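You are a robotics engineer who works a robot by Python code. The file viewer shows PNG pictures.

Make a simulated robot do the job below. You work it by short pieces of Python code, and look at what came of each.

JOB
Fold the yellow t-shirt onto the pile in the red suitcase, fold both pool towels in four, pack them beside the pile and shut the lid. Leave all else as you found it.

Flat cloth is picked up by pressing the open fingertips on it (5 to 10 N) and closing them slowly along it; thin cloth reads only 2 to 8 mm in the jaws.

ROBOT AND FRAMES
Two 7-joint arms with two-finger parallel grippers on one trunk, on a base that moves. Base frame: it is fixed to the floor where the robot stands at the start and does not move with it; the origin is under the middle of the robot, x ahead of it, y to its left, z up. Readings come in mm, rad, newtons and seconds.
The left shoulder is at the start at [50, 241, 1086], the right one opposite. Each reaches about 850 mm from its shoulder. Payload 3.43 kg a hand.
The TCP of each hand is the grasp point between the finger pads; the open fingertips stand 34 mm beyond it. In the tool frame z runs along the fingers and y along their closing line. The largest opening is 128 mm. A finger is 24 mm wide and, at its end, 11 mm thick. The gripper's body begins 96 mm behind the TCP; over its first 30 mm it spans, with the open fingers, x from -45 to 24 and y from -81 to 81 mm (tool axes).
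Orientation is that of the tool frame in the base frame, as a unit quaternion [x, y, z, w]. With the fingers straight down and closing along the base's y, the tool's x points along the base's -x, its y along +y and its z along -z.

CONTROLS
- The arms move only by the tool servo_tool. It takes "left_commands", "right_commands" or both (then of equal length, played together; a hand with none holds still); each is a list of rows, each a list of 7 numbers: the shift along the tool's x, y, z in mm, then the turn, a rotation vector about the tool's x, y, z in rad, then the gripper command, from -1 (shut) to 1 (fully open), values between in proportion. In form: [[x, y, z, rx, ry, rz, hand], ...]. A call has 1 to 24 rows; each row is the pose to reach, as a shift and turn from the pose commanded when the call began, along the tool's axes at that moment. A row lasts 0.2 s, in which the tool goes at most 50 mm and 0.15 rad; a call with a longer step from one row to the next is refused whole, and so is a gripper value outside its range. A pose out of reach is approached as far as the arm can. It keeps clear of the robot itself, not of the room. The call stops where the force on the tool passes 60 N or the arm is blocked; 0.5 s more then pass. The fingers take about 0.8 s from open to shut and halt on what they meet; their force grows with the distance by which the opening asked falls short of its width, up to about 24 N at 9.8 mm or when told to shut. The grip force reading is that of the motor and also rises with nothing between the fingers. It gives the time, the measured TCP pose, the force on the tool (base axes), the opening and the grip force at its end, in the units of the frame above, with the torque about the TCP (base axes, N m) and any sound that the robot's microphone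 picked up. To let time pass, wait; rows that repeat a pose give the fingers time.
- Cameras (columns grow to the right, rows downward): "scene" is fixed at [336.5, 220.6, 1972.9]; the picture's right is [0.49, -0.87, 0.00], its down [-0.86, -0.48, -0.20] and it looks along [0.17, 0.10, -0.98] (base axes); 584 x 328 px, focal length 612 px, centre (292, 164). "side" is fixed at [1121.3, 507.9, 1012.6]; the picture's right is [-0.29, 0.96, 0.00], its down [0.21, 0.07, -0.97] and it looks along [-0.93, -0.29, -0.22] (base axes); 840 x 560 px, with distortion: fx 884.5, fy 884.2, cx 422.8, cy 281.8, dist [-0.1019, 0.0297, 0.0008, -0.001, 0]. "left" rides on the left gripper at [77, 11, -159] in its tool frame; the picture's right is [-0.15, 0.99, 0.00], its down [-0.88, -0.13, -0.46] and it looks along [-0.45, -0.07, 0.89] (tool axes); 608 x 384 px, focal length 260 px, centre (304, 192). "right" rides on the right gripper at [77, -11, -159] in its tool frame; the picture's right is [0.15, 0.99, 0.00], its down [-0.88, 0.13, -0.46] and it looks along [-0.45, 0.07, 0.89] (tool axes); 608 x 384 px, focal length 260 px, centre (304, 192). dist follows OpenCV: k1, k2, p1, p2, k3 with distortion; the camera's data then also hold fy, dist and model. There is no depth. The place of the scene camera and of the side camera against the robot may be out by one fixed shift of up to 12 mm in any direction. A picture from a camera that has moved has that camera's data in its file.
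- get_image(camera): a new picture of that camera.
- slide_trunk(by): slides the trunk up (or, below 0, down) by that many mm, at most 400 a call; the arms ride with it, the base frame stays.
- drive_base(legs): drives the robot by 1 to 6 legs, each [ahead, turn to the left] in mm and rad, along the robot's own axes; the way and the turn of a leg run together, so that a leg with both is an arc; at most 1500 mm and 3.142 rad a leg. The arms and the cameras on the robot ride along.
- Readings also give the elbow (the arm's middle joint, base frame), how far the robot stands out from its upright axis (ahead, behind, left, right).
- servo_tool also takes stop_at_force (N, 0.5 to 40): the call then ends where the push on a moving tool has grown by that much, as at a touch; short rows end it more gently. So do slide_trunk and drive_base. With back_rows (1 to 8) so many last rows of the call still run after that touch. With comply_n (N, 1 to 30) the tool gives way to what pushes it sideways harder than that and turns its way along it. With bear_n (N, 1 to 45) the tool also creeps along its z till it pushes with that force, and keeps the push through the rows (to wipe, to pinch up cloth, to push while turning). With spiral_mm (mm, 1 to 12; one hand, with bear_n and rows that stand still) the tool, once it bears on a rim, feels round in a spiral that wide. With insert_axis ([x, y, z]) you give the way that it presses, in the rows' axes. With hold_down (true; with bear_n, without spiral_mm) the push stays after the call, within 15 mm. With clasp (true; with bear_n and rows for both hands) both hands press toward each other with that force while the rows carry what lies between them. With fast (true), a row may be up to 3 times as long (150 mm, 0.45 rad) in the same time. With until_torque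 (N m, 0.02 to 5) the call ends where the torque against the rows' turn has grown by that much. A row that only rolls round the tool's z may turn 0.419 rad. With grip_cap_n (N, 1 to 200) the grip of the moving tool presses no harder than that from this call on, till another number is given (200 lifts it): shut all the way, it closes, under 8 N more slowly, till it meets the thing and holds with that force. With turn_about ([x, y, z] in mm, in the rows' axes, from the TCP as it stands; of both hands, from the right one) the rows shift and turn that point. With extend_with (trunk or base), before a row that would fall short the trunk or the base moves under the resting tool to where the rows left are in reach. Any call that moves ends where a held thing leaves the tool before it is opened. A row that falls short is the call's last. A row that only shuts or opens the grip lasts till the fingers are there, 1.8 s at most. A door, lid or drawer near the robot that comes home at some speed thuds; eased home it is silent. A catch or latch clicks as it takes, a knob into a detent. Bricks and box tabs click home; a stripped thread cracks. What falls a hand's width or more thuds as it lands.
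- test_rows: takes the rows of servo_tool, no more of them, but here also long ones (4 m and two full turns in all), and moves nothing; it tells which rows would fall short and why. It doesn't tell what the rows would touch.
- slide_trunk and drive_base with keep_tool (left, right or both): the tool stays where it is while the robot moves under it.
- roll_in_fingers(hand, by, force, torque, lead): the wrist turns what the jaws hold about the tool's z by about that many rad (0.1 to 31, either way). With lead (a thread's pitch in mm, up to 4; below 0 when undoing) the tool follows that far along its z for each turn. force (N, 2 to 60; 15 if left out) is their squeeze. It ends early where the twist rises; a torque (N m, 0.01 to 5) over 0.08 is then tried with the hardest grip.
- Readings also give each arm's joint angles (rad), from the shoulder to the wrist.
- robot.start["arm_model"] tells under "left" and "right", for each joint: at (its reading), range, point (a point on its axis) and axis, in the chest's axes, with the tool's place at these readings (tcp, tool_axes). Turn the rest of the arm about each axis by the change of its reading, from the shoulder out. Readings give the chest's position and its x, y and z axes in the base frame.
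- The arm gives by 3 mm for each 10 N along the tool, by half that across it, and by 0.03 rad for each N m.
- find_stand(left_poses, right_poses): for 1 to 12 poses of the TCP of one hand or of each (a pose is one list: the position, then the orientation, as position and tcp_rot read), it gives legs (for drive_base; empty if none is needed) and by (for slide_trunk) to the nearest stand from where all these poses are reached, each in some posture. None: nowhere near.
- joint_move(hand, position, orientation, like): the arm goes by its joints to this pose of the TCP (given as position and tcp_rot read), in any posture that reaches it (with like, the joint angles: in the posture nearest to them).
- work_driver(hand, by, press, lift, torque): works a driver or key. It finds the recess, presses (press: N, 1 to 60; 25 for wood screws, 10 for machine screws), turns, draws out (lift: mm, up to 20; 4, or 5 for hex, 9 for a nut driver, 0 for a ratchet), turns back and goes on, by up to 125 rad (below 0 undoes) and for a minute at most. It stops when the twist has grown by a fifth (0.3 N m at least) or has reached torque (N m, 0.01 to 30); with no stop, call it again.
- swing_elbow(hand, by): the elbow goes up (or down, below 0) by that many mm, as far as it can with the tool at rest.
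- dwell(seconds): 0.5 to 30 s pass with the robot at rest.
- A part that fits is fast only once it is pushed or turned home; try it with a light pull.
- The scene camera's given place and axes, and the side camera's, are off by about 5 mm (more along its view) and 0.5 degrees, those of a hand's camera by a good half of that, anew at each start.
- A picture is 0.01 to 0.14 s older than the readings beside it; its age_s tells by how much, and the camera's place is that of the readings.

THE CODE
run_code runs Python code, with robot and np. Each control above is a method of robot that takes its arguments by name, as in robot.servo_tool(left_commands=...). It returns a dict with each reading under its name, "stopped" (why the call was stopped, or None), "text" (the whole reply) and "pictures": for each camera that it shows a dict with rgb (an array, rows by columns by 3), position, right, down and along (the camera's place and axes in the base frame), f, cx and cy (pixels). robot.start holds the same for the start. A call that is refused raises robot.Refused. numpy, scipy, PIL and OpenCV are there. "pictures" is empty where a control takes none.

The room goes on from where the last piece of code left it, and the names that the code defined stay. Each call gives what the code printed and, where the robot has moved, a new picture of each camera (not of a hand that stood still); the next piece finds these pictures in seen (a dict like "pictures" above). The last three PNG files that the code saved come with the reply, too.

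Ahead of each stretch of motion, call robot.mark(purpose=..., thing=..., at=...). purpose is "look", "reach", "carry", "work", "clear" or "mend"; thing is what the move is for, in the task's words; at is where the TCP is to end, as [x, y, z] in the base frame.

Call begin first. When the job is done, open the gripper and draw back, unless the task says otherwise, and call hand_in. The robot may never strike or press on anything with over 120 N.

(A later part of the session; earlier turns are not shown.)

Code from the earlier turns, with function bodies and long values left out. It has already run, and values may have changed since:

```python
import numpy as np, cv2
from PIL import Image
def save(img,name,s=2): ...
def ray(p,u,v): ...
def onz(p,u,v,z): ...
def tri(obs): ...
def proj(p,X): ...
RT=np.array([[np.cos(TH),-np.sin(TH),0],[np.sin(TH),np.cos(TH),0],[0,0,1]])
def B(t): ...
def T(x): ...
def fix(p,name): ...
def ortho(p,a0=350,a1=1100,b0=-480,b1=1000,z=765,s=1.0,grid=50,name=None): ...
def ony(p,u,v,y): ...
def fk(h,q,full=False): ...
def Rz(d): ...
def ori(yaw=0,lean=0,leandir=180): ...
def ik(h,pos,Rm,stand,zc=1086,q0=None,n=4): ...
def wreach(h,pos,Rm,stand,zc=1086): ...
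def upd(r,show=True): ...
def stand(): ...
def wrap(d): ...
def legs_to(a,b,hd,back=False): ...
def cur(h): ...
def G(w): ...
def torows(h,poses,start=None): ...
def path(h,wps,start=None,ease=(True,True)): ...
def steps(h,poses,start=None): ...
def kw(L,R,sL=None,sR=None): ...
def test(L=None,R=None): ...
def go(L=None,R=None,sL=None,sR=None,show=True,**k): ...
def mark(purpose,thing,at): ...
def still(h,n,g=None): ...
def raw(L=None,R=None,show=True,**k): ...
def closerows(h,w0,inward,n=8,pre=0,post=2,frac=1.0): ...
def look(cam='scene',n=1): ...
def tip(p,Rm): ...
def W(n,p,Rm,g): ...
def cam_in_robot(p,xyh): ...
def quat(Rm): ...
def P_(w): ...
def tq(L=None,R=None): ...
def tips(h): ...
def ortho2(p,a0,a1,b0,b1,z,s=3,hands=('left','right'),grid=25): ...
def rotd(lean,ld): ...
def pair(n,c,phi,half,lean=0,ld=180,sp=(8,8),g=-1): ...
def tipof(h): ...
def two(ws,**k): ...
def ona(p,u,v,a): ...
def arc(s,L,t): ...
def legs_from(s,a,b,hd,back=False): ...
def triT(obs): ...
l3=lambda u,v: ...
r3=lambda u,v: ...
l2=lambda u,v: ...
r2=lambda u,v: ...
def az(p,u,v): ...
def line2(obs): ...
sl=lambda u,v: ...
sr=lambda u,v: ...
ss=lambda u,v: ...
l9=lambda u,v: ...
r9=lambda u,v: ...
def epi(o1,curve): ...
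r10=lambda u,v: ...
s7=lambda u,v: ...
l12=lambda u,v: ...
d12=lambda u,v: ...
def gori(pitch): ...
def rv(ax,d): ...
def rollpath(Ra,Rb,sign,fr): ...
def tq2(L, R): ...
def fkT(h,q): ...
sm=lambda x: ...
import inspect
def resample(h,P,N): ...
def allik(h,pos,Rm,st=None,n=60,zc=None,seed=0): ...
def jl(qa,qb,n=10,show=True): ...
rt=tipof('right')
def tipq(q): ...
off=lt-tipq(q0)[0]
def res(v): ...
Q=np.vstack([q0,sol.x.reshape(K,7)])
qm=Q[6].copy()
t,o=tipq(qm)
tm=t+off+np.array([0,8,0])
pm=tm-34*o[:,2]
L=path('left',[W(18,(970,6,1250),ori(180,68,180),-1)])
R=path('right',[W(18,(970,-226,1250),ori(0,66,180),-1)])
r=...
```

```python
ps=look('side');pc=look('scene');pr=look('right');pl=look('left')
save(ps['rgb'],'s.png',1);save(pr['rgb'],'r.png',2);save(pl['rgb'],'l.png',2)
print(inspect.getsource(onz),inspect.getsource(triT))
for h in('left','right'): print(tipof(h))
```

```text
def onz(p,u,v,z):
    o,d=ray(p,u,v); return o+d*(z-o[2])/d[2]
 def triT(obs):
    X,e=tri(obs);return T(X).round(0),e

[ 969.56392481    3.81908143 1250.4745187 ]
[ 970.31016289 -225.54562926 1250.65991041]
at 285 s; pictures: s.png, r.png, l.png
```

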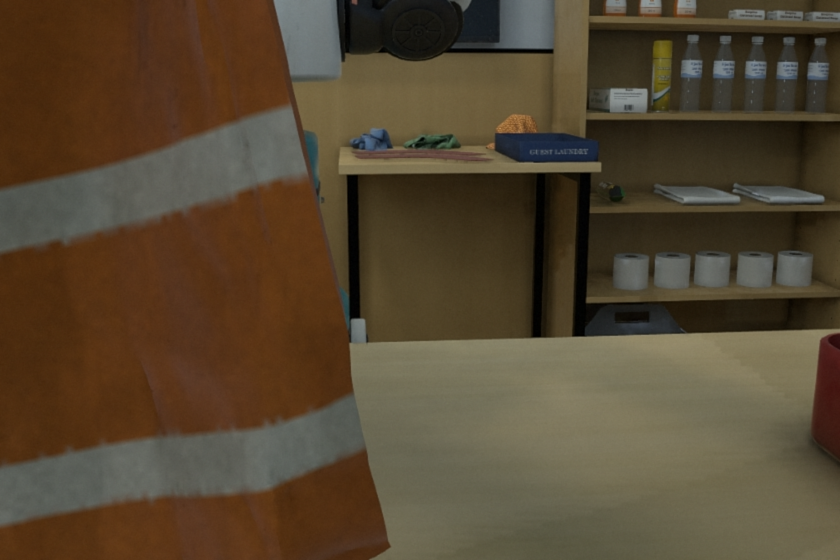

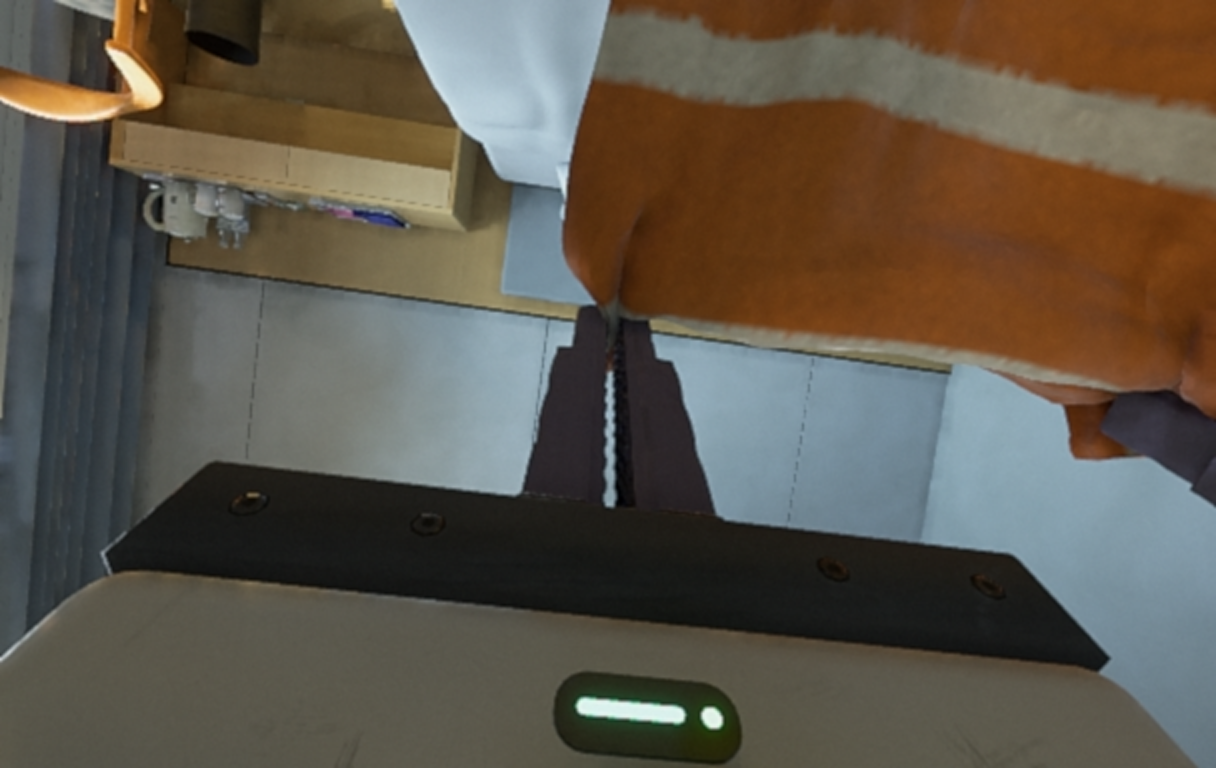

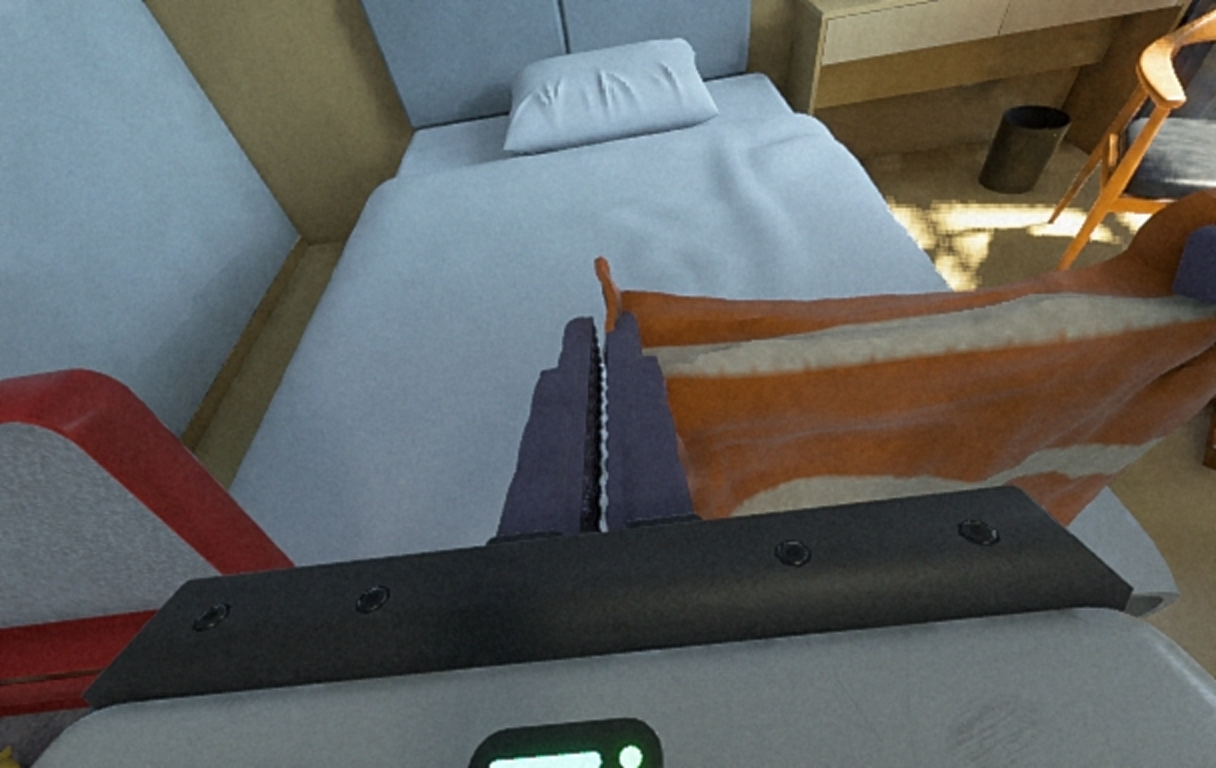

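```python
def ona(p,u,v,a):
    o,d=ray(p,u,v);o=T(o);d=RT.T@d;return o+d*(a-o[0])/d[0]
for a in(900,930,950,970): print(a,ona(ps,389,546,a).round(),)
for a in(760,790,810): print(a,ona(ps,367,432,a).round(),ona(ps,0,441,a).round(),ona(ps,200,450,a).round())
im=ortho(pc,400,1050,-420,300,775,1.4,50,name='o.png')
```

```text
900 [900.  71. 825.]
930 [930.  70. 842.]
950 [950.  70. 853.]
970 [970.  69. 865.]
760 [760.  65. 818.] [ 760. -142.  817.] [760. -30. 809.]
790 [790.  64. 830.] [ 790. -129.  830.] [790. -24. 822.]
810 [810.  64. 839.] [ 810. -120.  838.] [810. -20. 831.]
at 285 s; pictures: o.png
```

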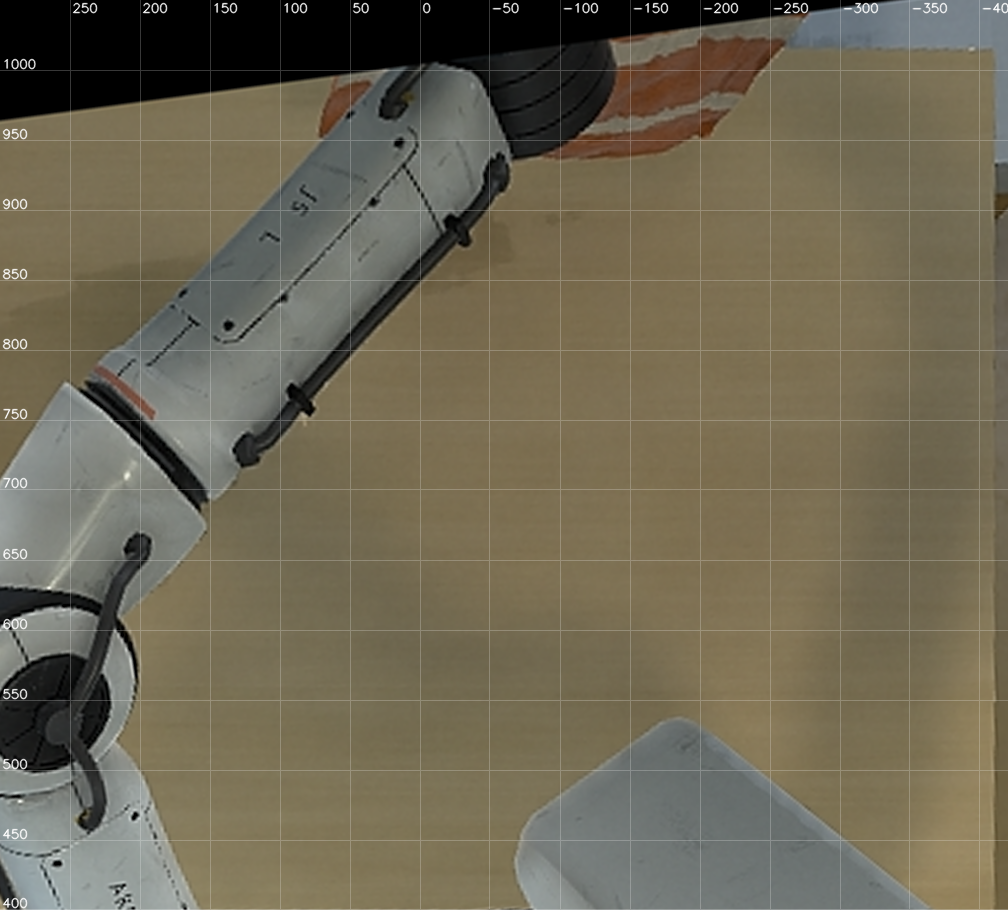

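```python
pr=look('right',4);pl=look('left',4)
def crop(p,u0,u1,v0,v1,s,gain=1.3): 
    im=cv2.resize(p['rgb'][v0:v1,u0:u1],None,fx=s,fy=s,interpolation=cv2.INTER_CUBIC);return np.clip(im*gain,0,255).astype(np.uint8)
Image.fromarray(crop(pr,440,608,100,260,6)).save('a.png')
Image.fromarray(crop(pl,270,608,70,280,3.5)).save('b.png')
Image.fromarray(crop(pr,260,420,60,220,6)).save('c.png')
```

```text
at 285 s; pictures: a.png, b.png, c.png
```

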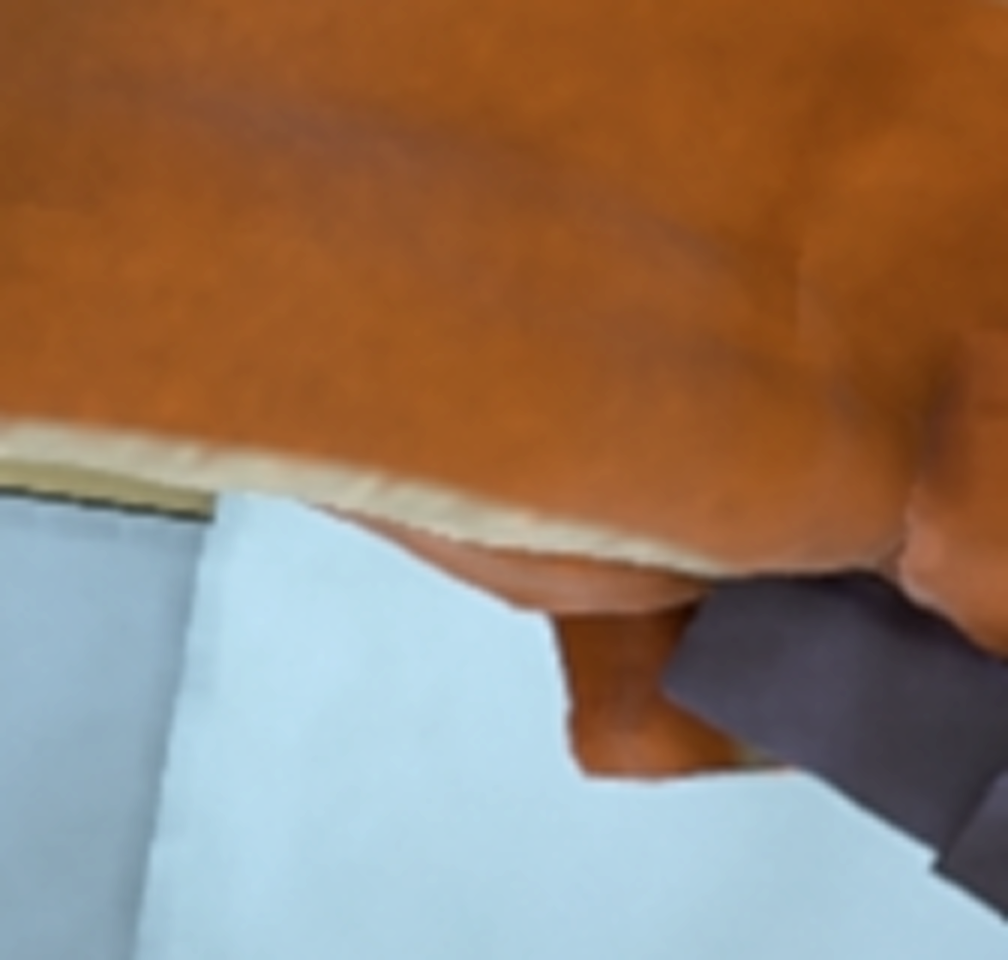

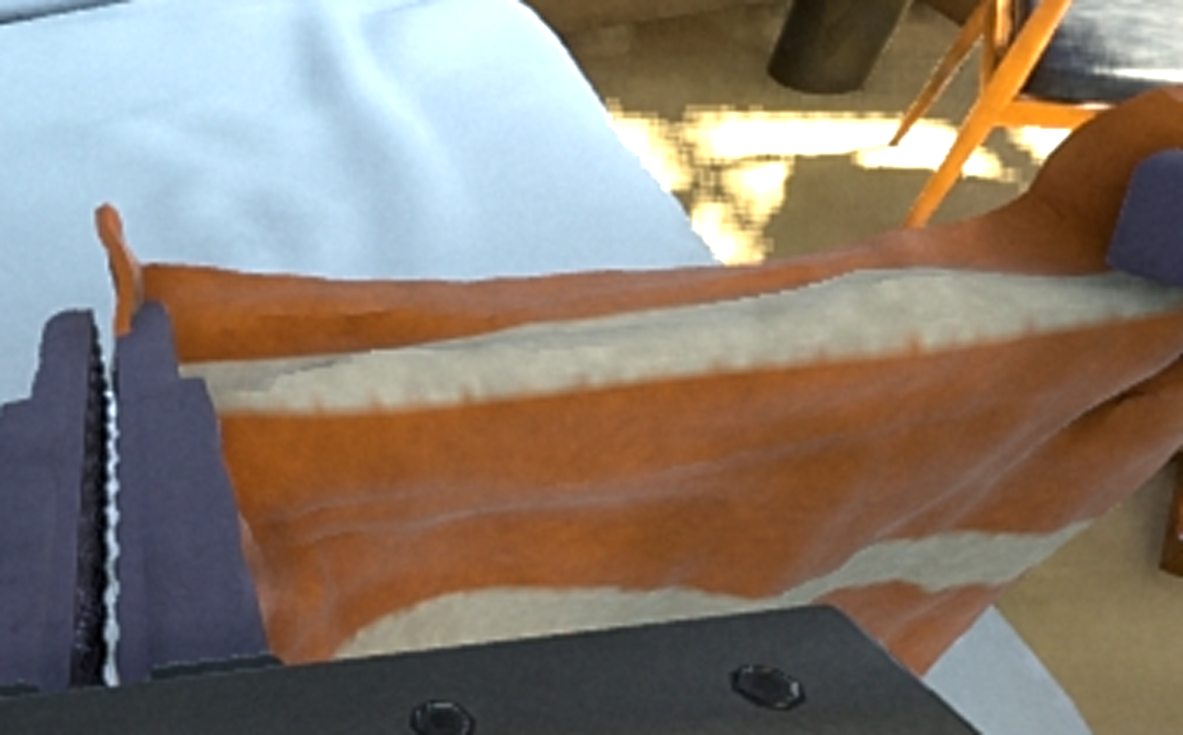

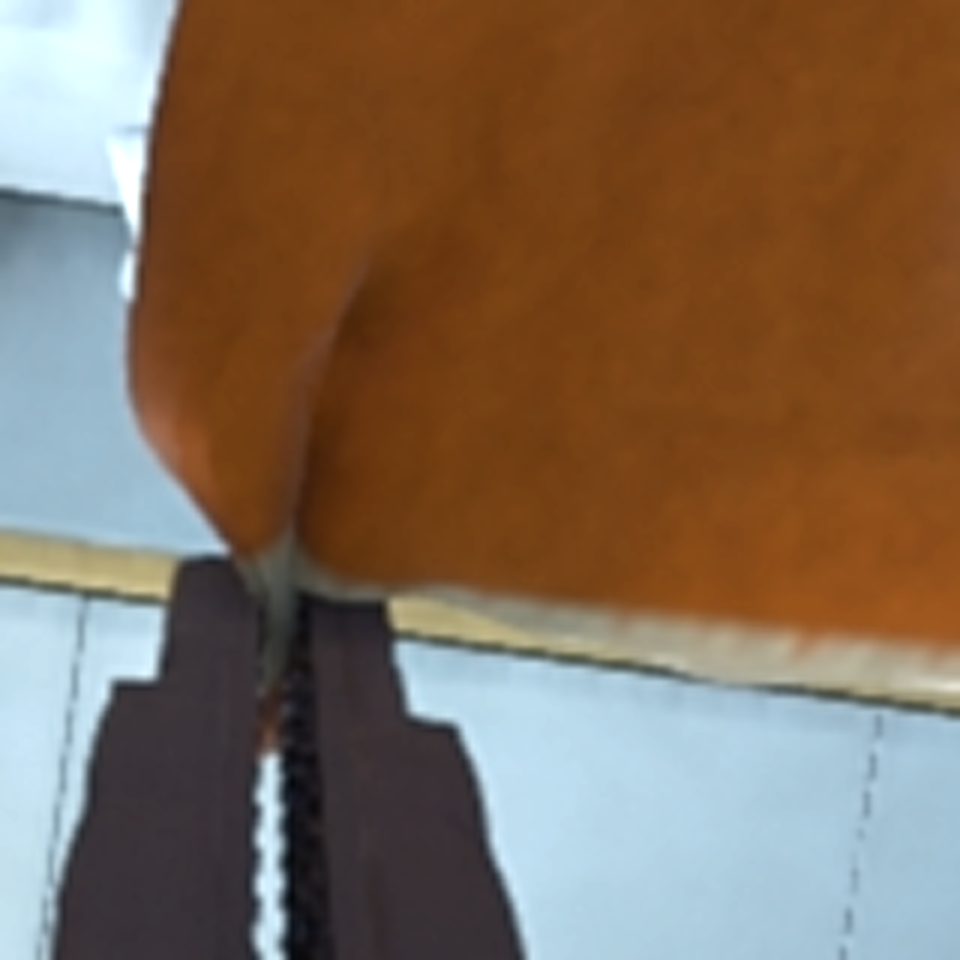

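```python
mark('work','orange pool towel',(870,-110,1263))
r=robot.drive_base(legs=[[-68,0]]);upd(r);print(stand(),tipof('left'),tipof('right'))
bl,br=2,-220
wp=[(4,893,1196,62),(9,810,1152,48),(15,680,1090,30),(20,562,1032,14),(24,482,998,5)]
L=path('left',[W(n,(a+(12*n/24),bl,z-35),ori(180,ln,180),-1) for n,a,z,ln in wp])
R=path('right',[W(n,(a,br,z),ori(0,ln,180),-1) for n,a,z,ln in wp])
r=test(L,R)
print([round(float(np.linalg.norm((l[0]+34*l[1][:,2])-(r[0]+34*r[1][:,2])))) for l,r in zip(L,R)])
```

```text
t=286.3 stopped=None
 left: T[ 869.5    3.3 1263.4] w=3.8 gf=9.4 F=[-0.3 -4.3 -0.7] q=[ 2.49  0.28 -2.17  1.3   1.46 -0.86 -2.  ]
 right: T[ 870.1 -226.1 1264. ] w=4.4 gf=22.3 F=[2.3 5.3 0.5] q=[ 2.02  0.36 -1.37  1.26  0.96 -1.32  0.91]
[ 1.83722769e+02 -1.09416471e+02  1.15100435e-01] [ 901.03941138    3.21382868 1250.80931902] [ 901.17706423 -226.03005642 1250.25991041]
left 24 max step (np.float64(35.0), 0.081)
right 24 max step (np.float64(35.7), 0.081)
every row is in reach
[228, 227, 226, 225, 225, 225, 225, 225, 225, 225, 225, 225, 225, 225, 225, 225, 225, 225, 225, 225, 225, 225, 225, 225]
at 287 s; pictures: scene, right, left, side
```

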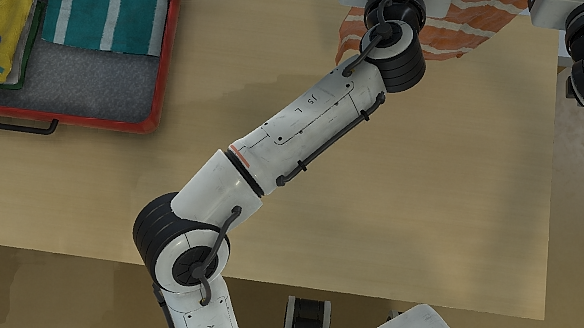

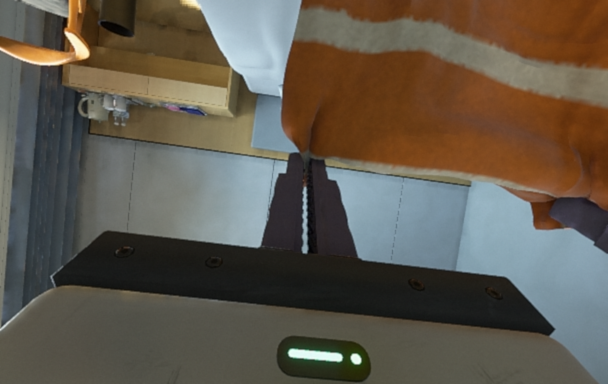

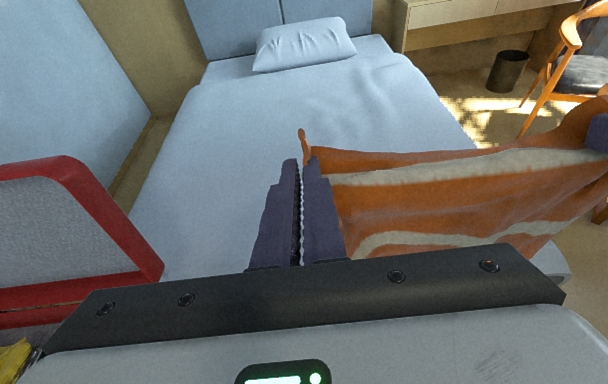

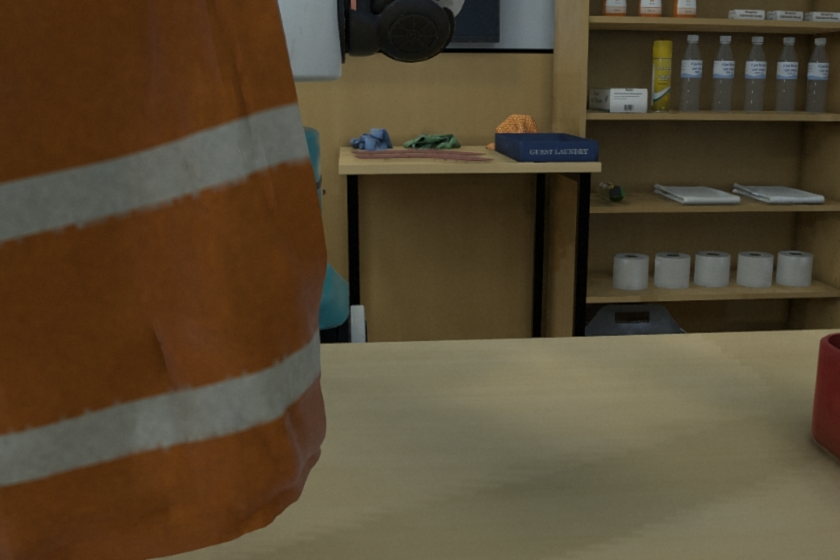

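```python
import time
time.sleep(1.5)
ps=look('side');pc=look('scene')
save(ps['rgb'],'s.png',1)
im=ortho(pc,750,1050,-320,150,820,2.2,50,name='o.png')
```

```text
at 290 s; pictures: s.png, o.png
```

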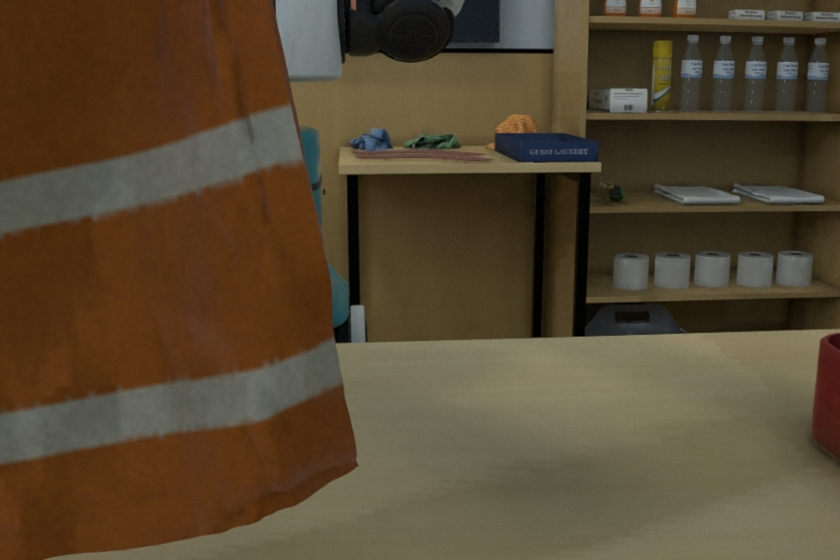

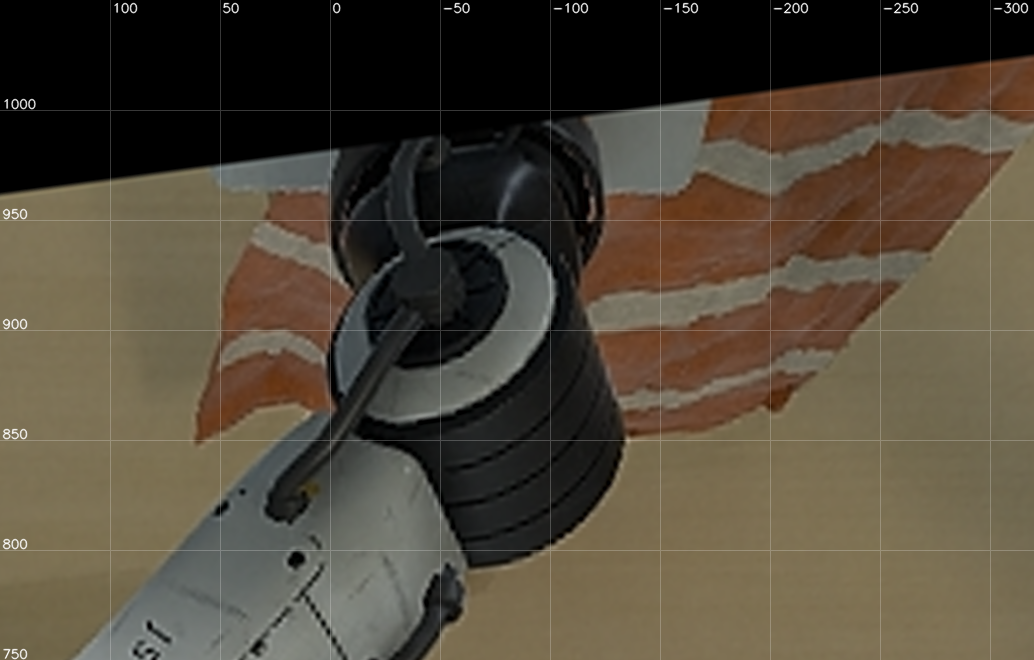

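```python
print(stand(),tipof('left'),tipof('right'))
bl,br=2,-220
wp=[(4,885,1216,62),(9,812,1178,48),(15,680,1102,30),(20,558,1036,14),(24,478,1000,5)]
L=path('left',[W(n,(a+(12*n/24),bl,z-36),ori(180,ln,180),-1) for n,a,z,ln in wp])
R=path('right',[W(n,(a,br,z),ori(0,ln,180),-1) for n,a,z,ln in wp])
r=test(L,R)
if 'every row is in reach' in r['text'] and abs(tipof('right')[0]-901)<10:
    mark('work','orange pool towel',(484,-110,1020))
    r=go(L,R);print(tipof('left'),tipof('right'))
    pc=look('scene',2);im=ortho2(pc,420,950,-380,150,765,1.8,grid=50);Image.fromarray(im).save('o.png')
```

```text
[ 1.83722769e+02 -1.09416471e+02  1.15100435e-01] [ 901.03941138    3.21382868 1250.80931902] [ 901.17706423 -226.03005642 1250.25991041]
left 24 max step (np.float64(38.4), 0.081)
right 24 max step (np.float64(39.0), 0.081)
every row is in reach
t=296.8 stopped=None
 left: T[487.1   1.8 997.8] w=3.8 gf=9.1 F=[ 2.1 -3.7  0.4] q=[ 2.52  0.58 -1.97  2.23  2.22 -1.28 -1.74]
 right: T[ 474.9 -219.4 1033.2] w=4.5 gf=22.6 F=[ 0.6  2.3 -0.2] q=[ 2.06  0.62 -1.36  2.19  2.1  -1.72  1.65]
 | left joints allow a turn about the tool's z of: [1.396, -5.061] | right joints allow a turn about the tool's z of: [1.92, -4.712] | stops so far: 1
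[490.12767692   1.86070565 963.93729687] [ 477.9252276  -219.38384283  999.33729687]
at 297 s; pictures: scene, right, left, side, o.png
```

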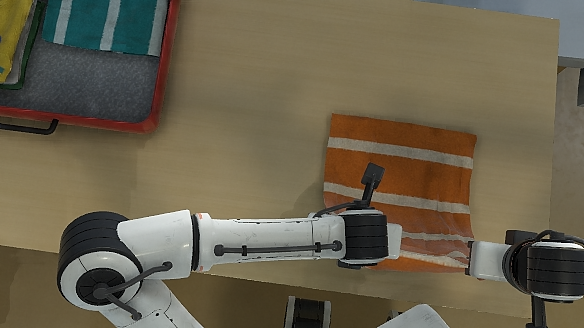

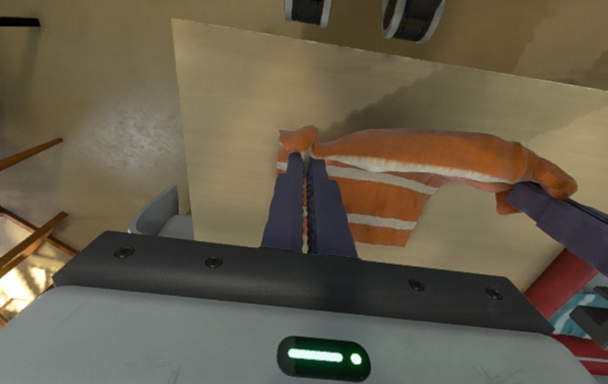

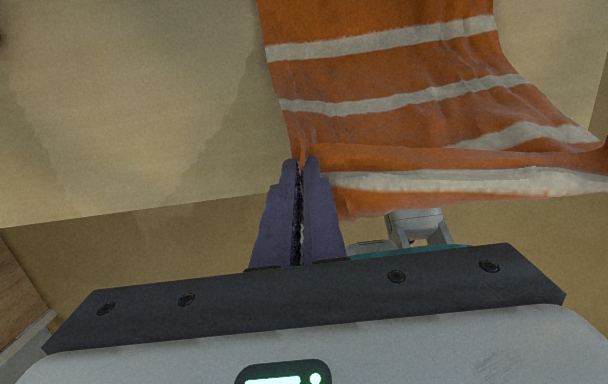

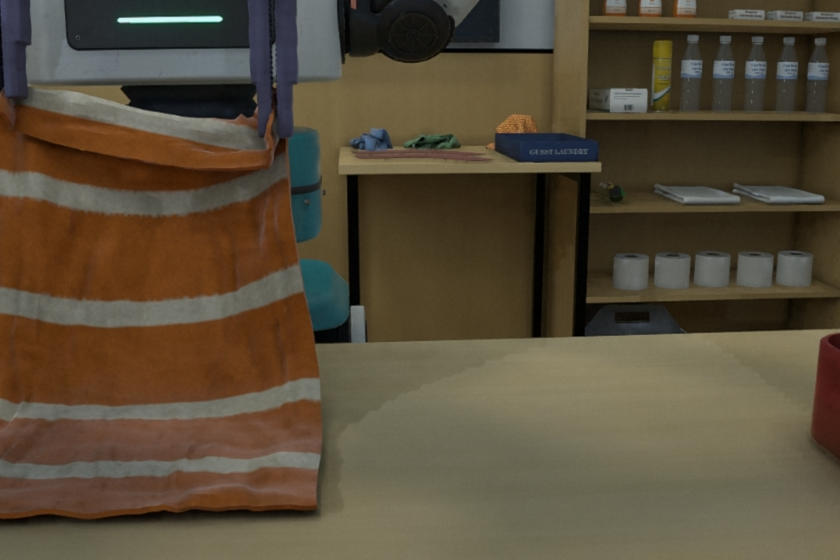

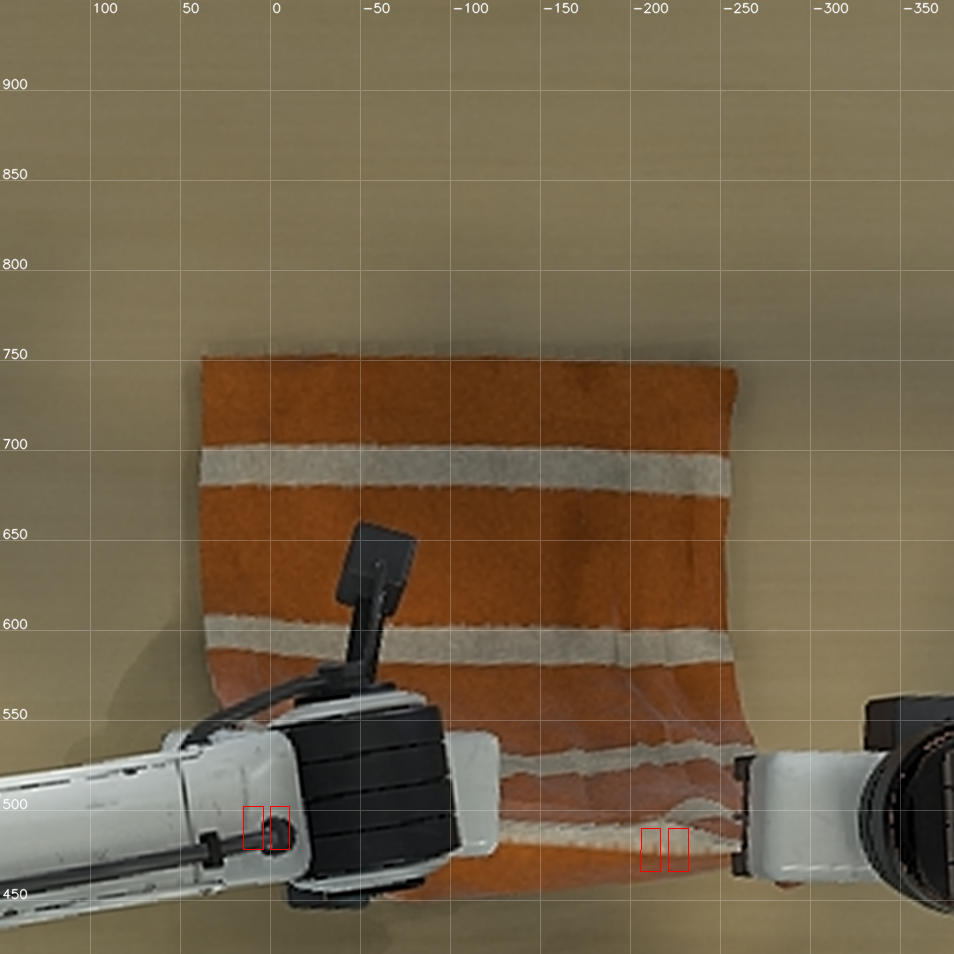

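```python
ps=look('side',4);pr=look('right',4);pl=look('left',4)
Image.fromarray(crop(ps,0,340,60,340,3.5,1.6)).save('a.png')
Image.fromarray(crop(pr,260,608,90,260,3.5,1.2)).save('b.png')
Image.fromarray(crop(pl,250,608,20,240,3.4,1.2)).save('c.png')
```

```text
at 297 s; pictures: a.png, b.png, c.png
```

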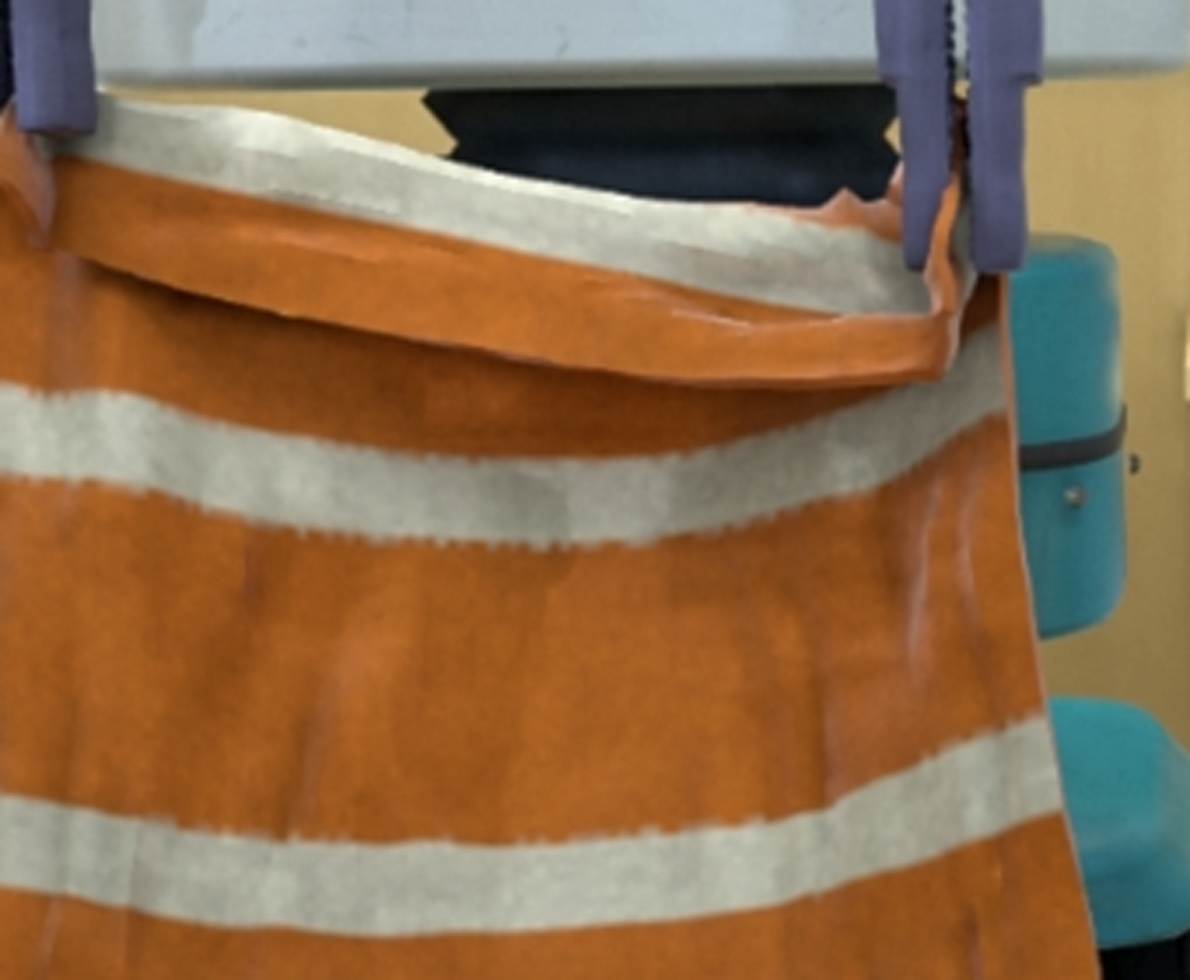

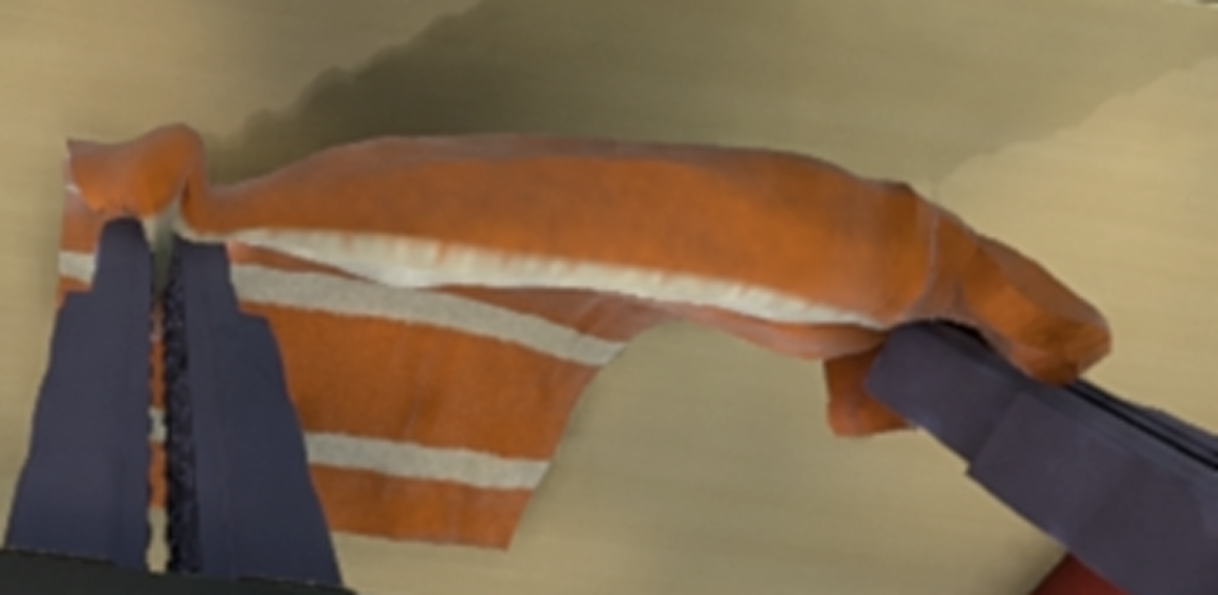

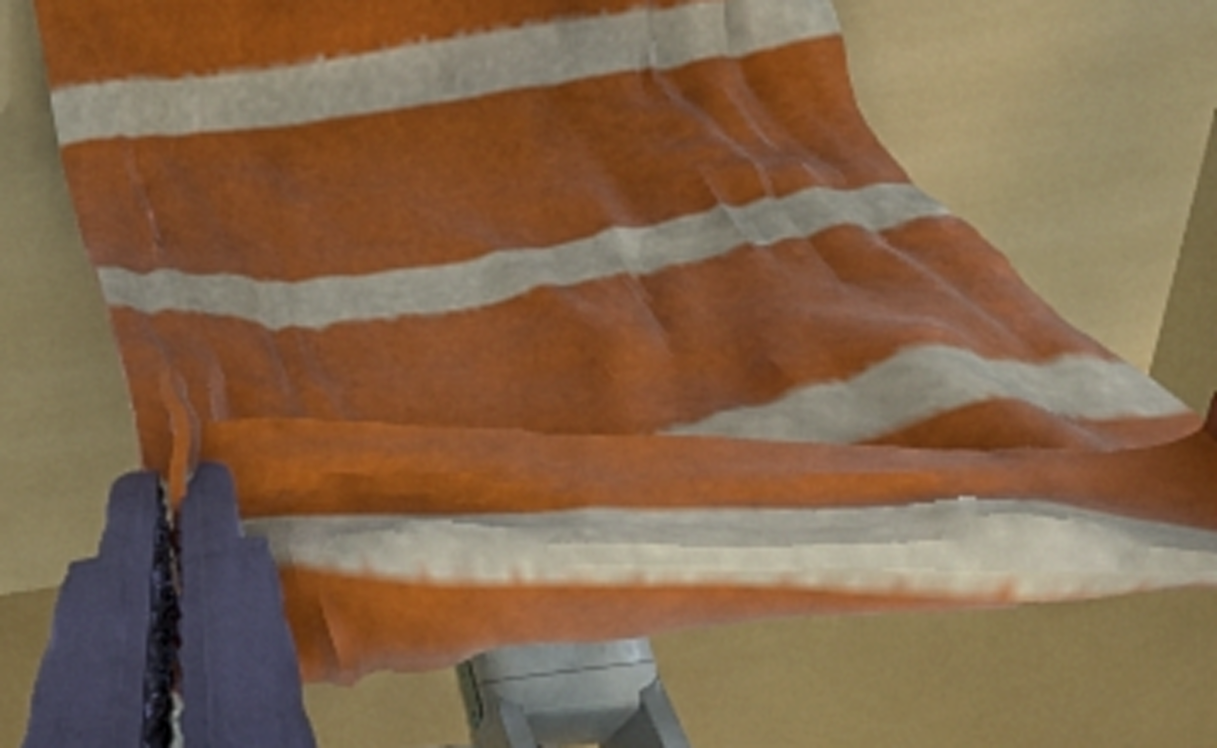

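```python
wl=[(5,494,5,922,8),(10,574,8,872,16),(15,652,10,820,24),(19,699,10,790,27),(22,693,10,774,27)]
wr=[(5,488,-218,947,8),(10,574,-217,886,18),(15,652,-216,823,27),(19,700,-216,791,30),(22,693,-216,774,30)]
L=path('left',[W(n,(a,b,z),ori(180,ln,180),-1) for n,a,b,z,ln in wl])
R=path('right',[W(n,(a,b,z),ori(0,ln,180),-1) for n,a,b,z,ln in wr])
r=test(L,R)
print([round(float(np.linalg.norm((l[0]+34*l[1][:,2])-(r_[0]+34*r_[1][:,2])))) for l,r_ in zip(L,R)])
if 'every row is in reach' in r['text']:
    mark('work','orange pool towel',(677,-103,804))
    r=go(L,R);print(tipof('left'),tipof('right'))
    pc=look('scene',2);im=ortho2(pc,420,850,-340,120,768,2.2,grid=50);Image.fromarray(im).save('o.png')
```

```text
left 22 max step (np.float64(32.9), 0.043)
right 22 max step (np.float64(35.3), 0.052)
every row is in reach
[224, 224, 224, 224, 224, 224, 224, 225, 225, 225, 226, 226, 226, 226, 226, 226, 226, 226, 226, 226, 226, 226]
t=301.7 stopped=None
 left: T[676.5  10.5 804.5] w=3.9 gf=9.0 F=[ 1.9 -3.2  0.5] q=[ 1.9   0.49 -2.19  1.99  1.12 -1.02 -1.46]
 right: T[ 675.5 -216.1  803.7] w=4.5 gf=22.2 F=[3.6 3.6 2.2] q=[ 1.61  0.56 -1.88  2.01  0.93 -1.28  1.61]
 | left joints allow a turn about the tool's z of: [1.745, -5.934] | right joints allow a turn about the tool's z of: [2.793, -5.061] | stops so far: 1
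[691.87233262  10.41490165 774.18697604] [ 692.45744618 -216.12652379  774.24824912]
at 302 s; pictures: scene, right, left, side, o.png
```

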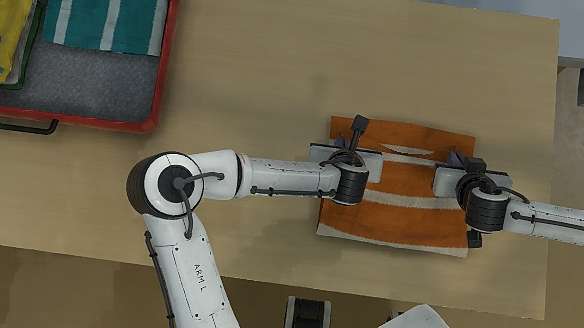

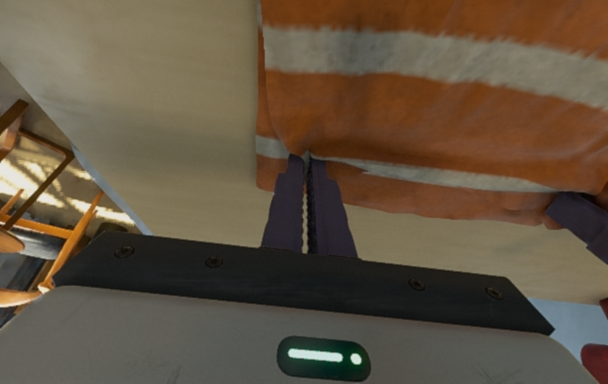

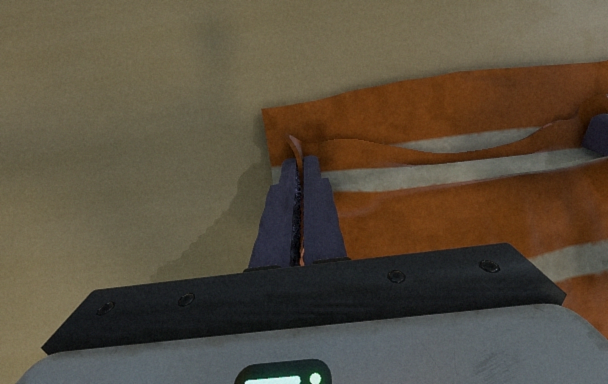

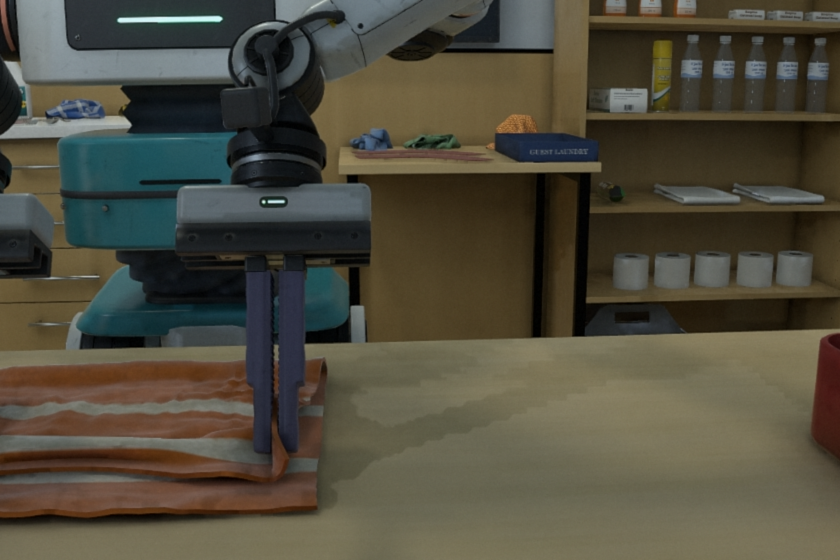

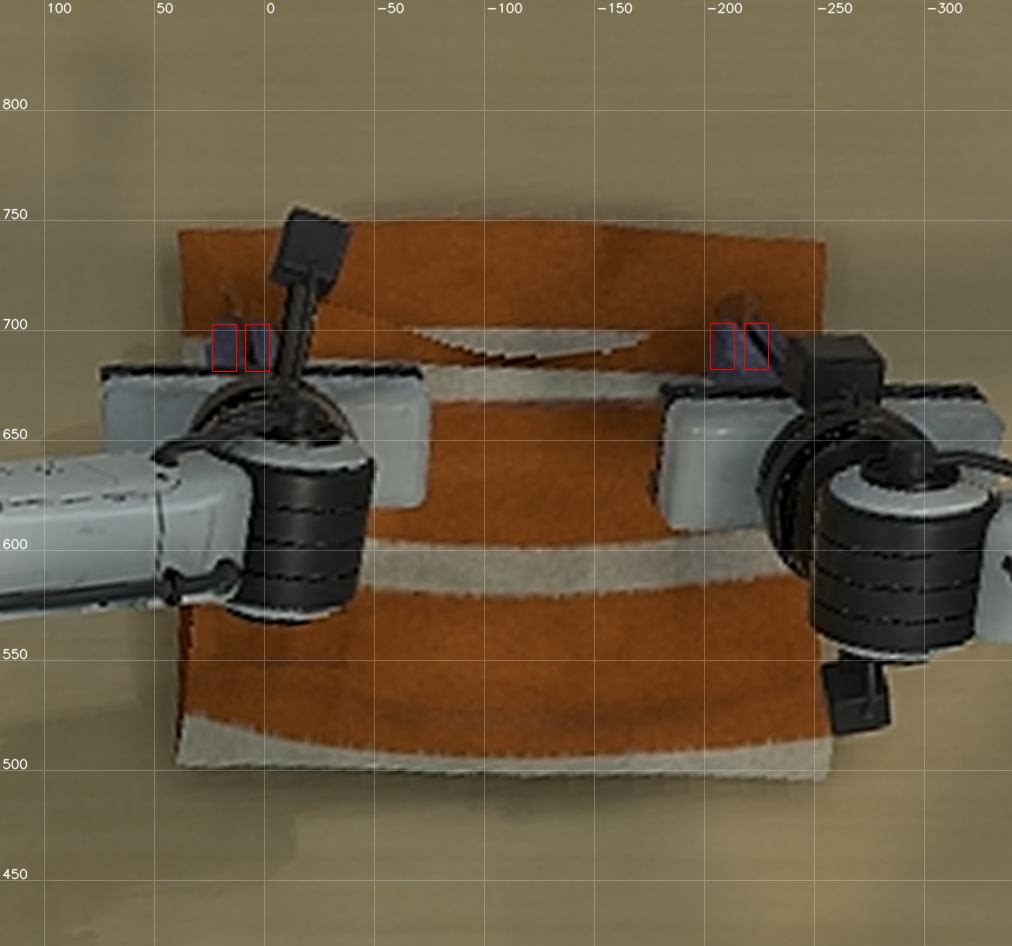

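```python
ps=look('side',4);pr=look('right',4);pl=look('left',4)
Image.fromarray(crop(ps,0,340,340,530,3.6,1.8)).save('a.png')
Image.fromarray(crop(pr,240,608,60,250,3.3,1.7)).save('b.png')
Image.fromarray(crop(pl,250,608,50,240,3.4,1.8)).save('c.png')
```

```text
at 302 s; pictures: a.png, b.png, c.png
```

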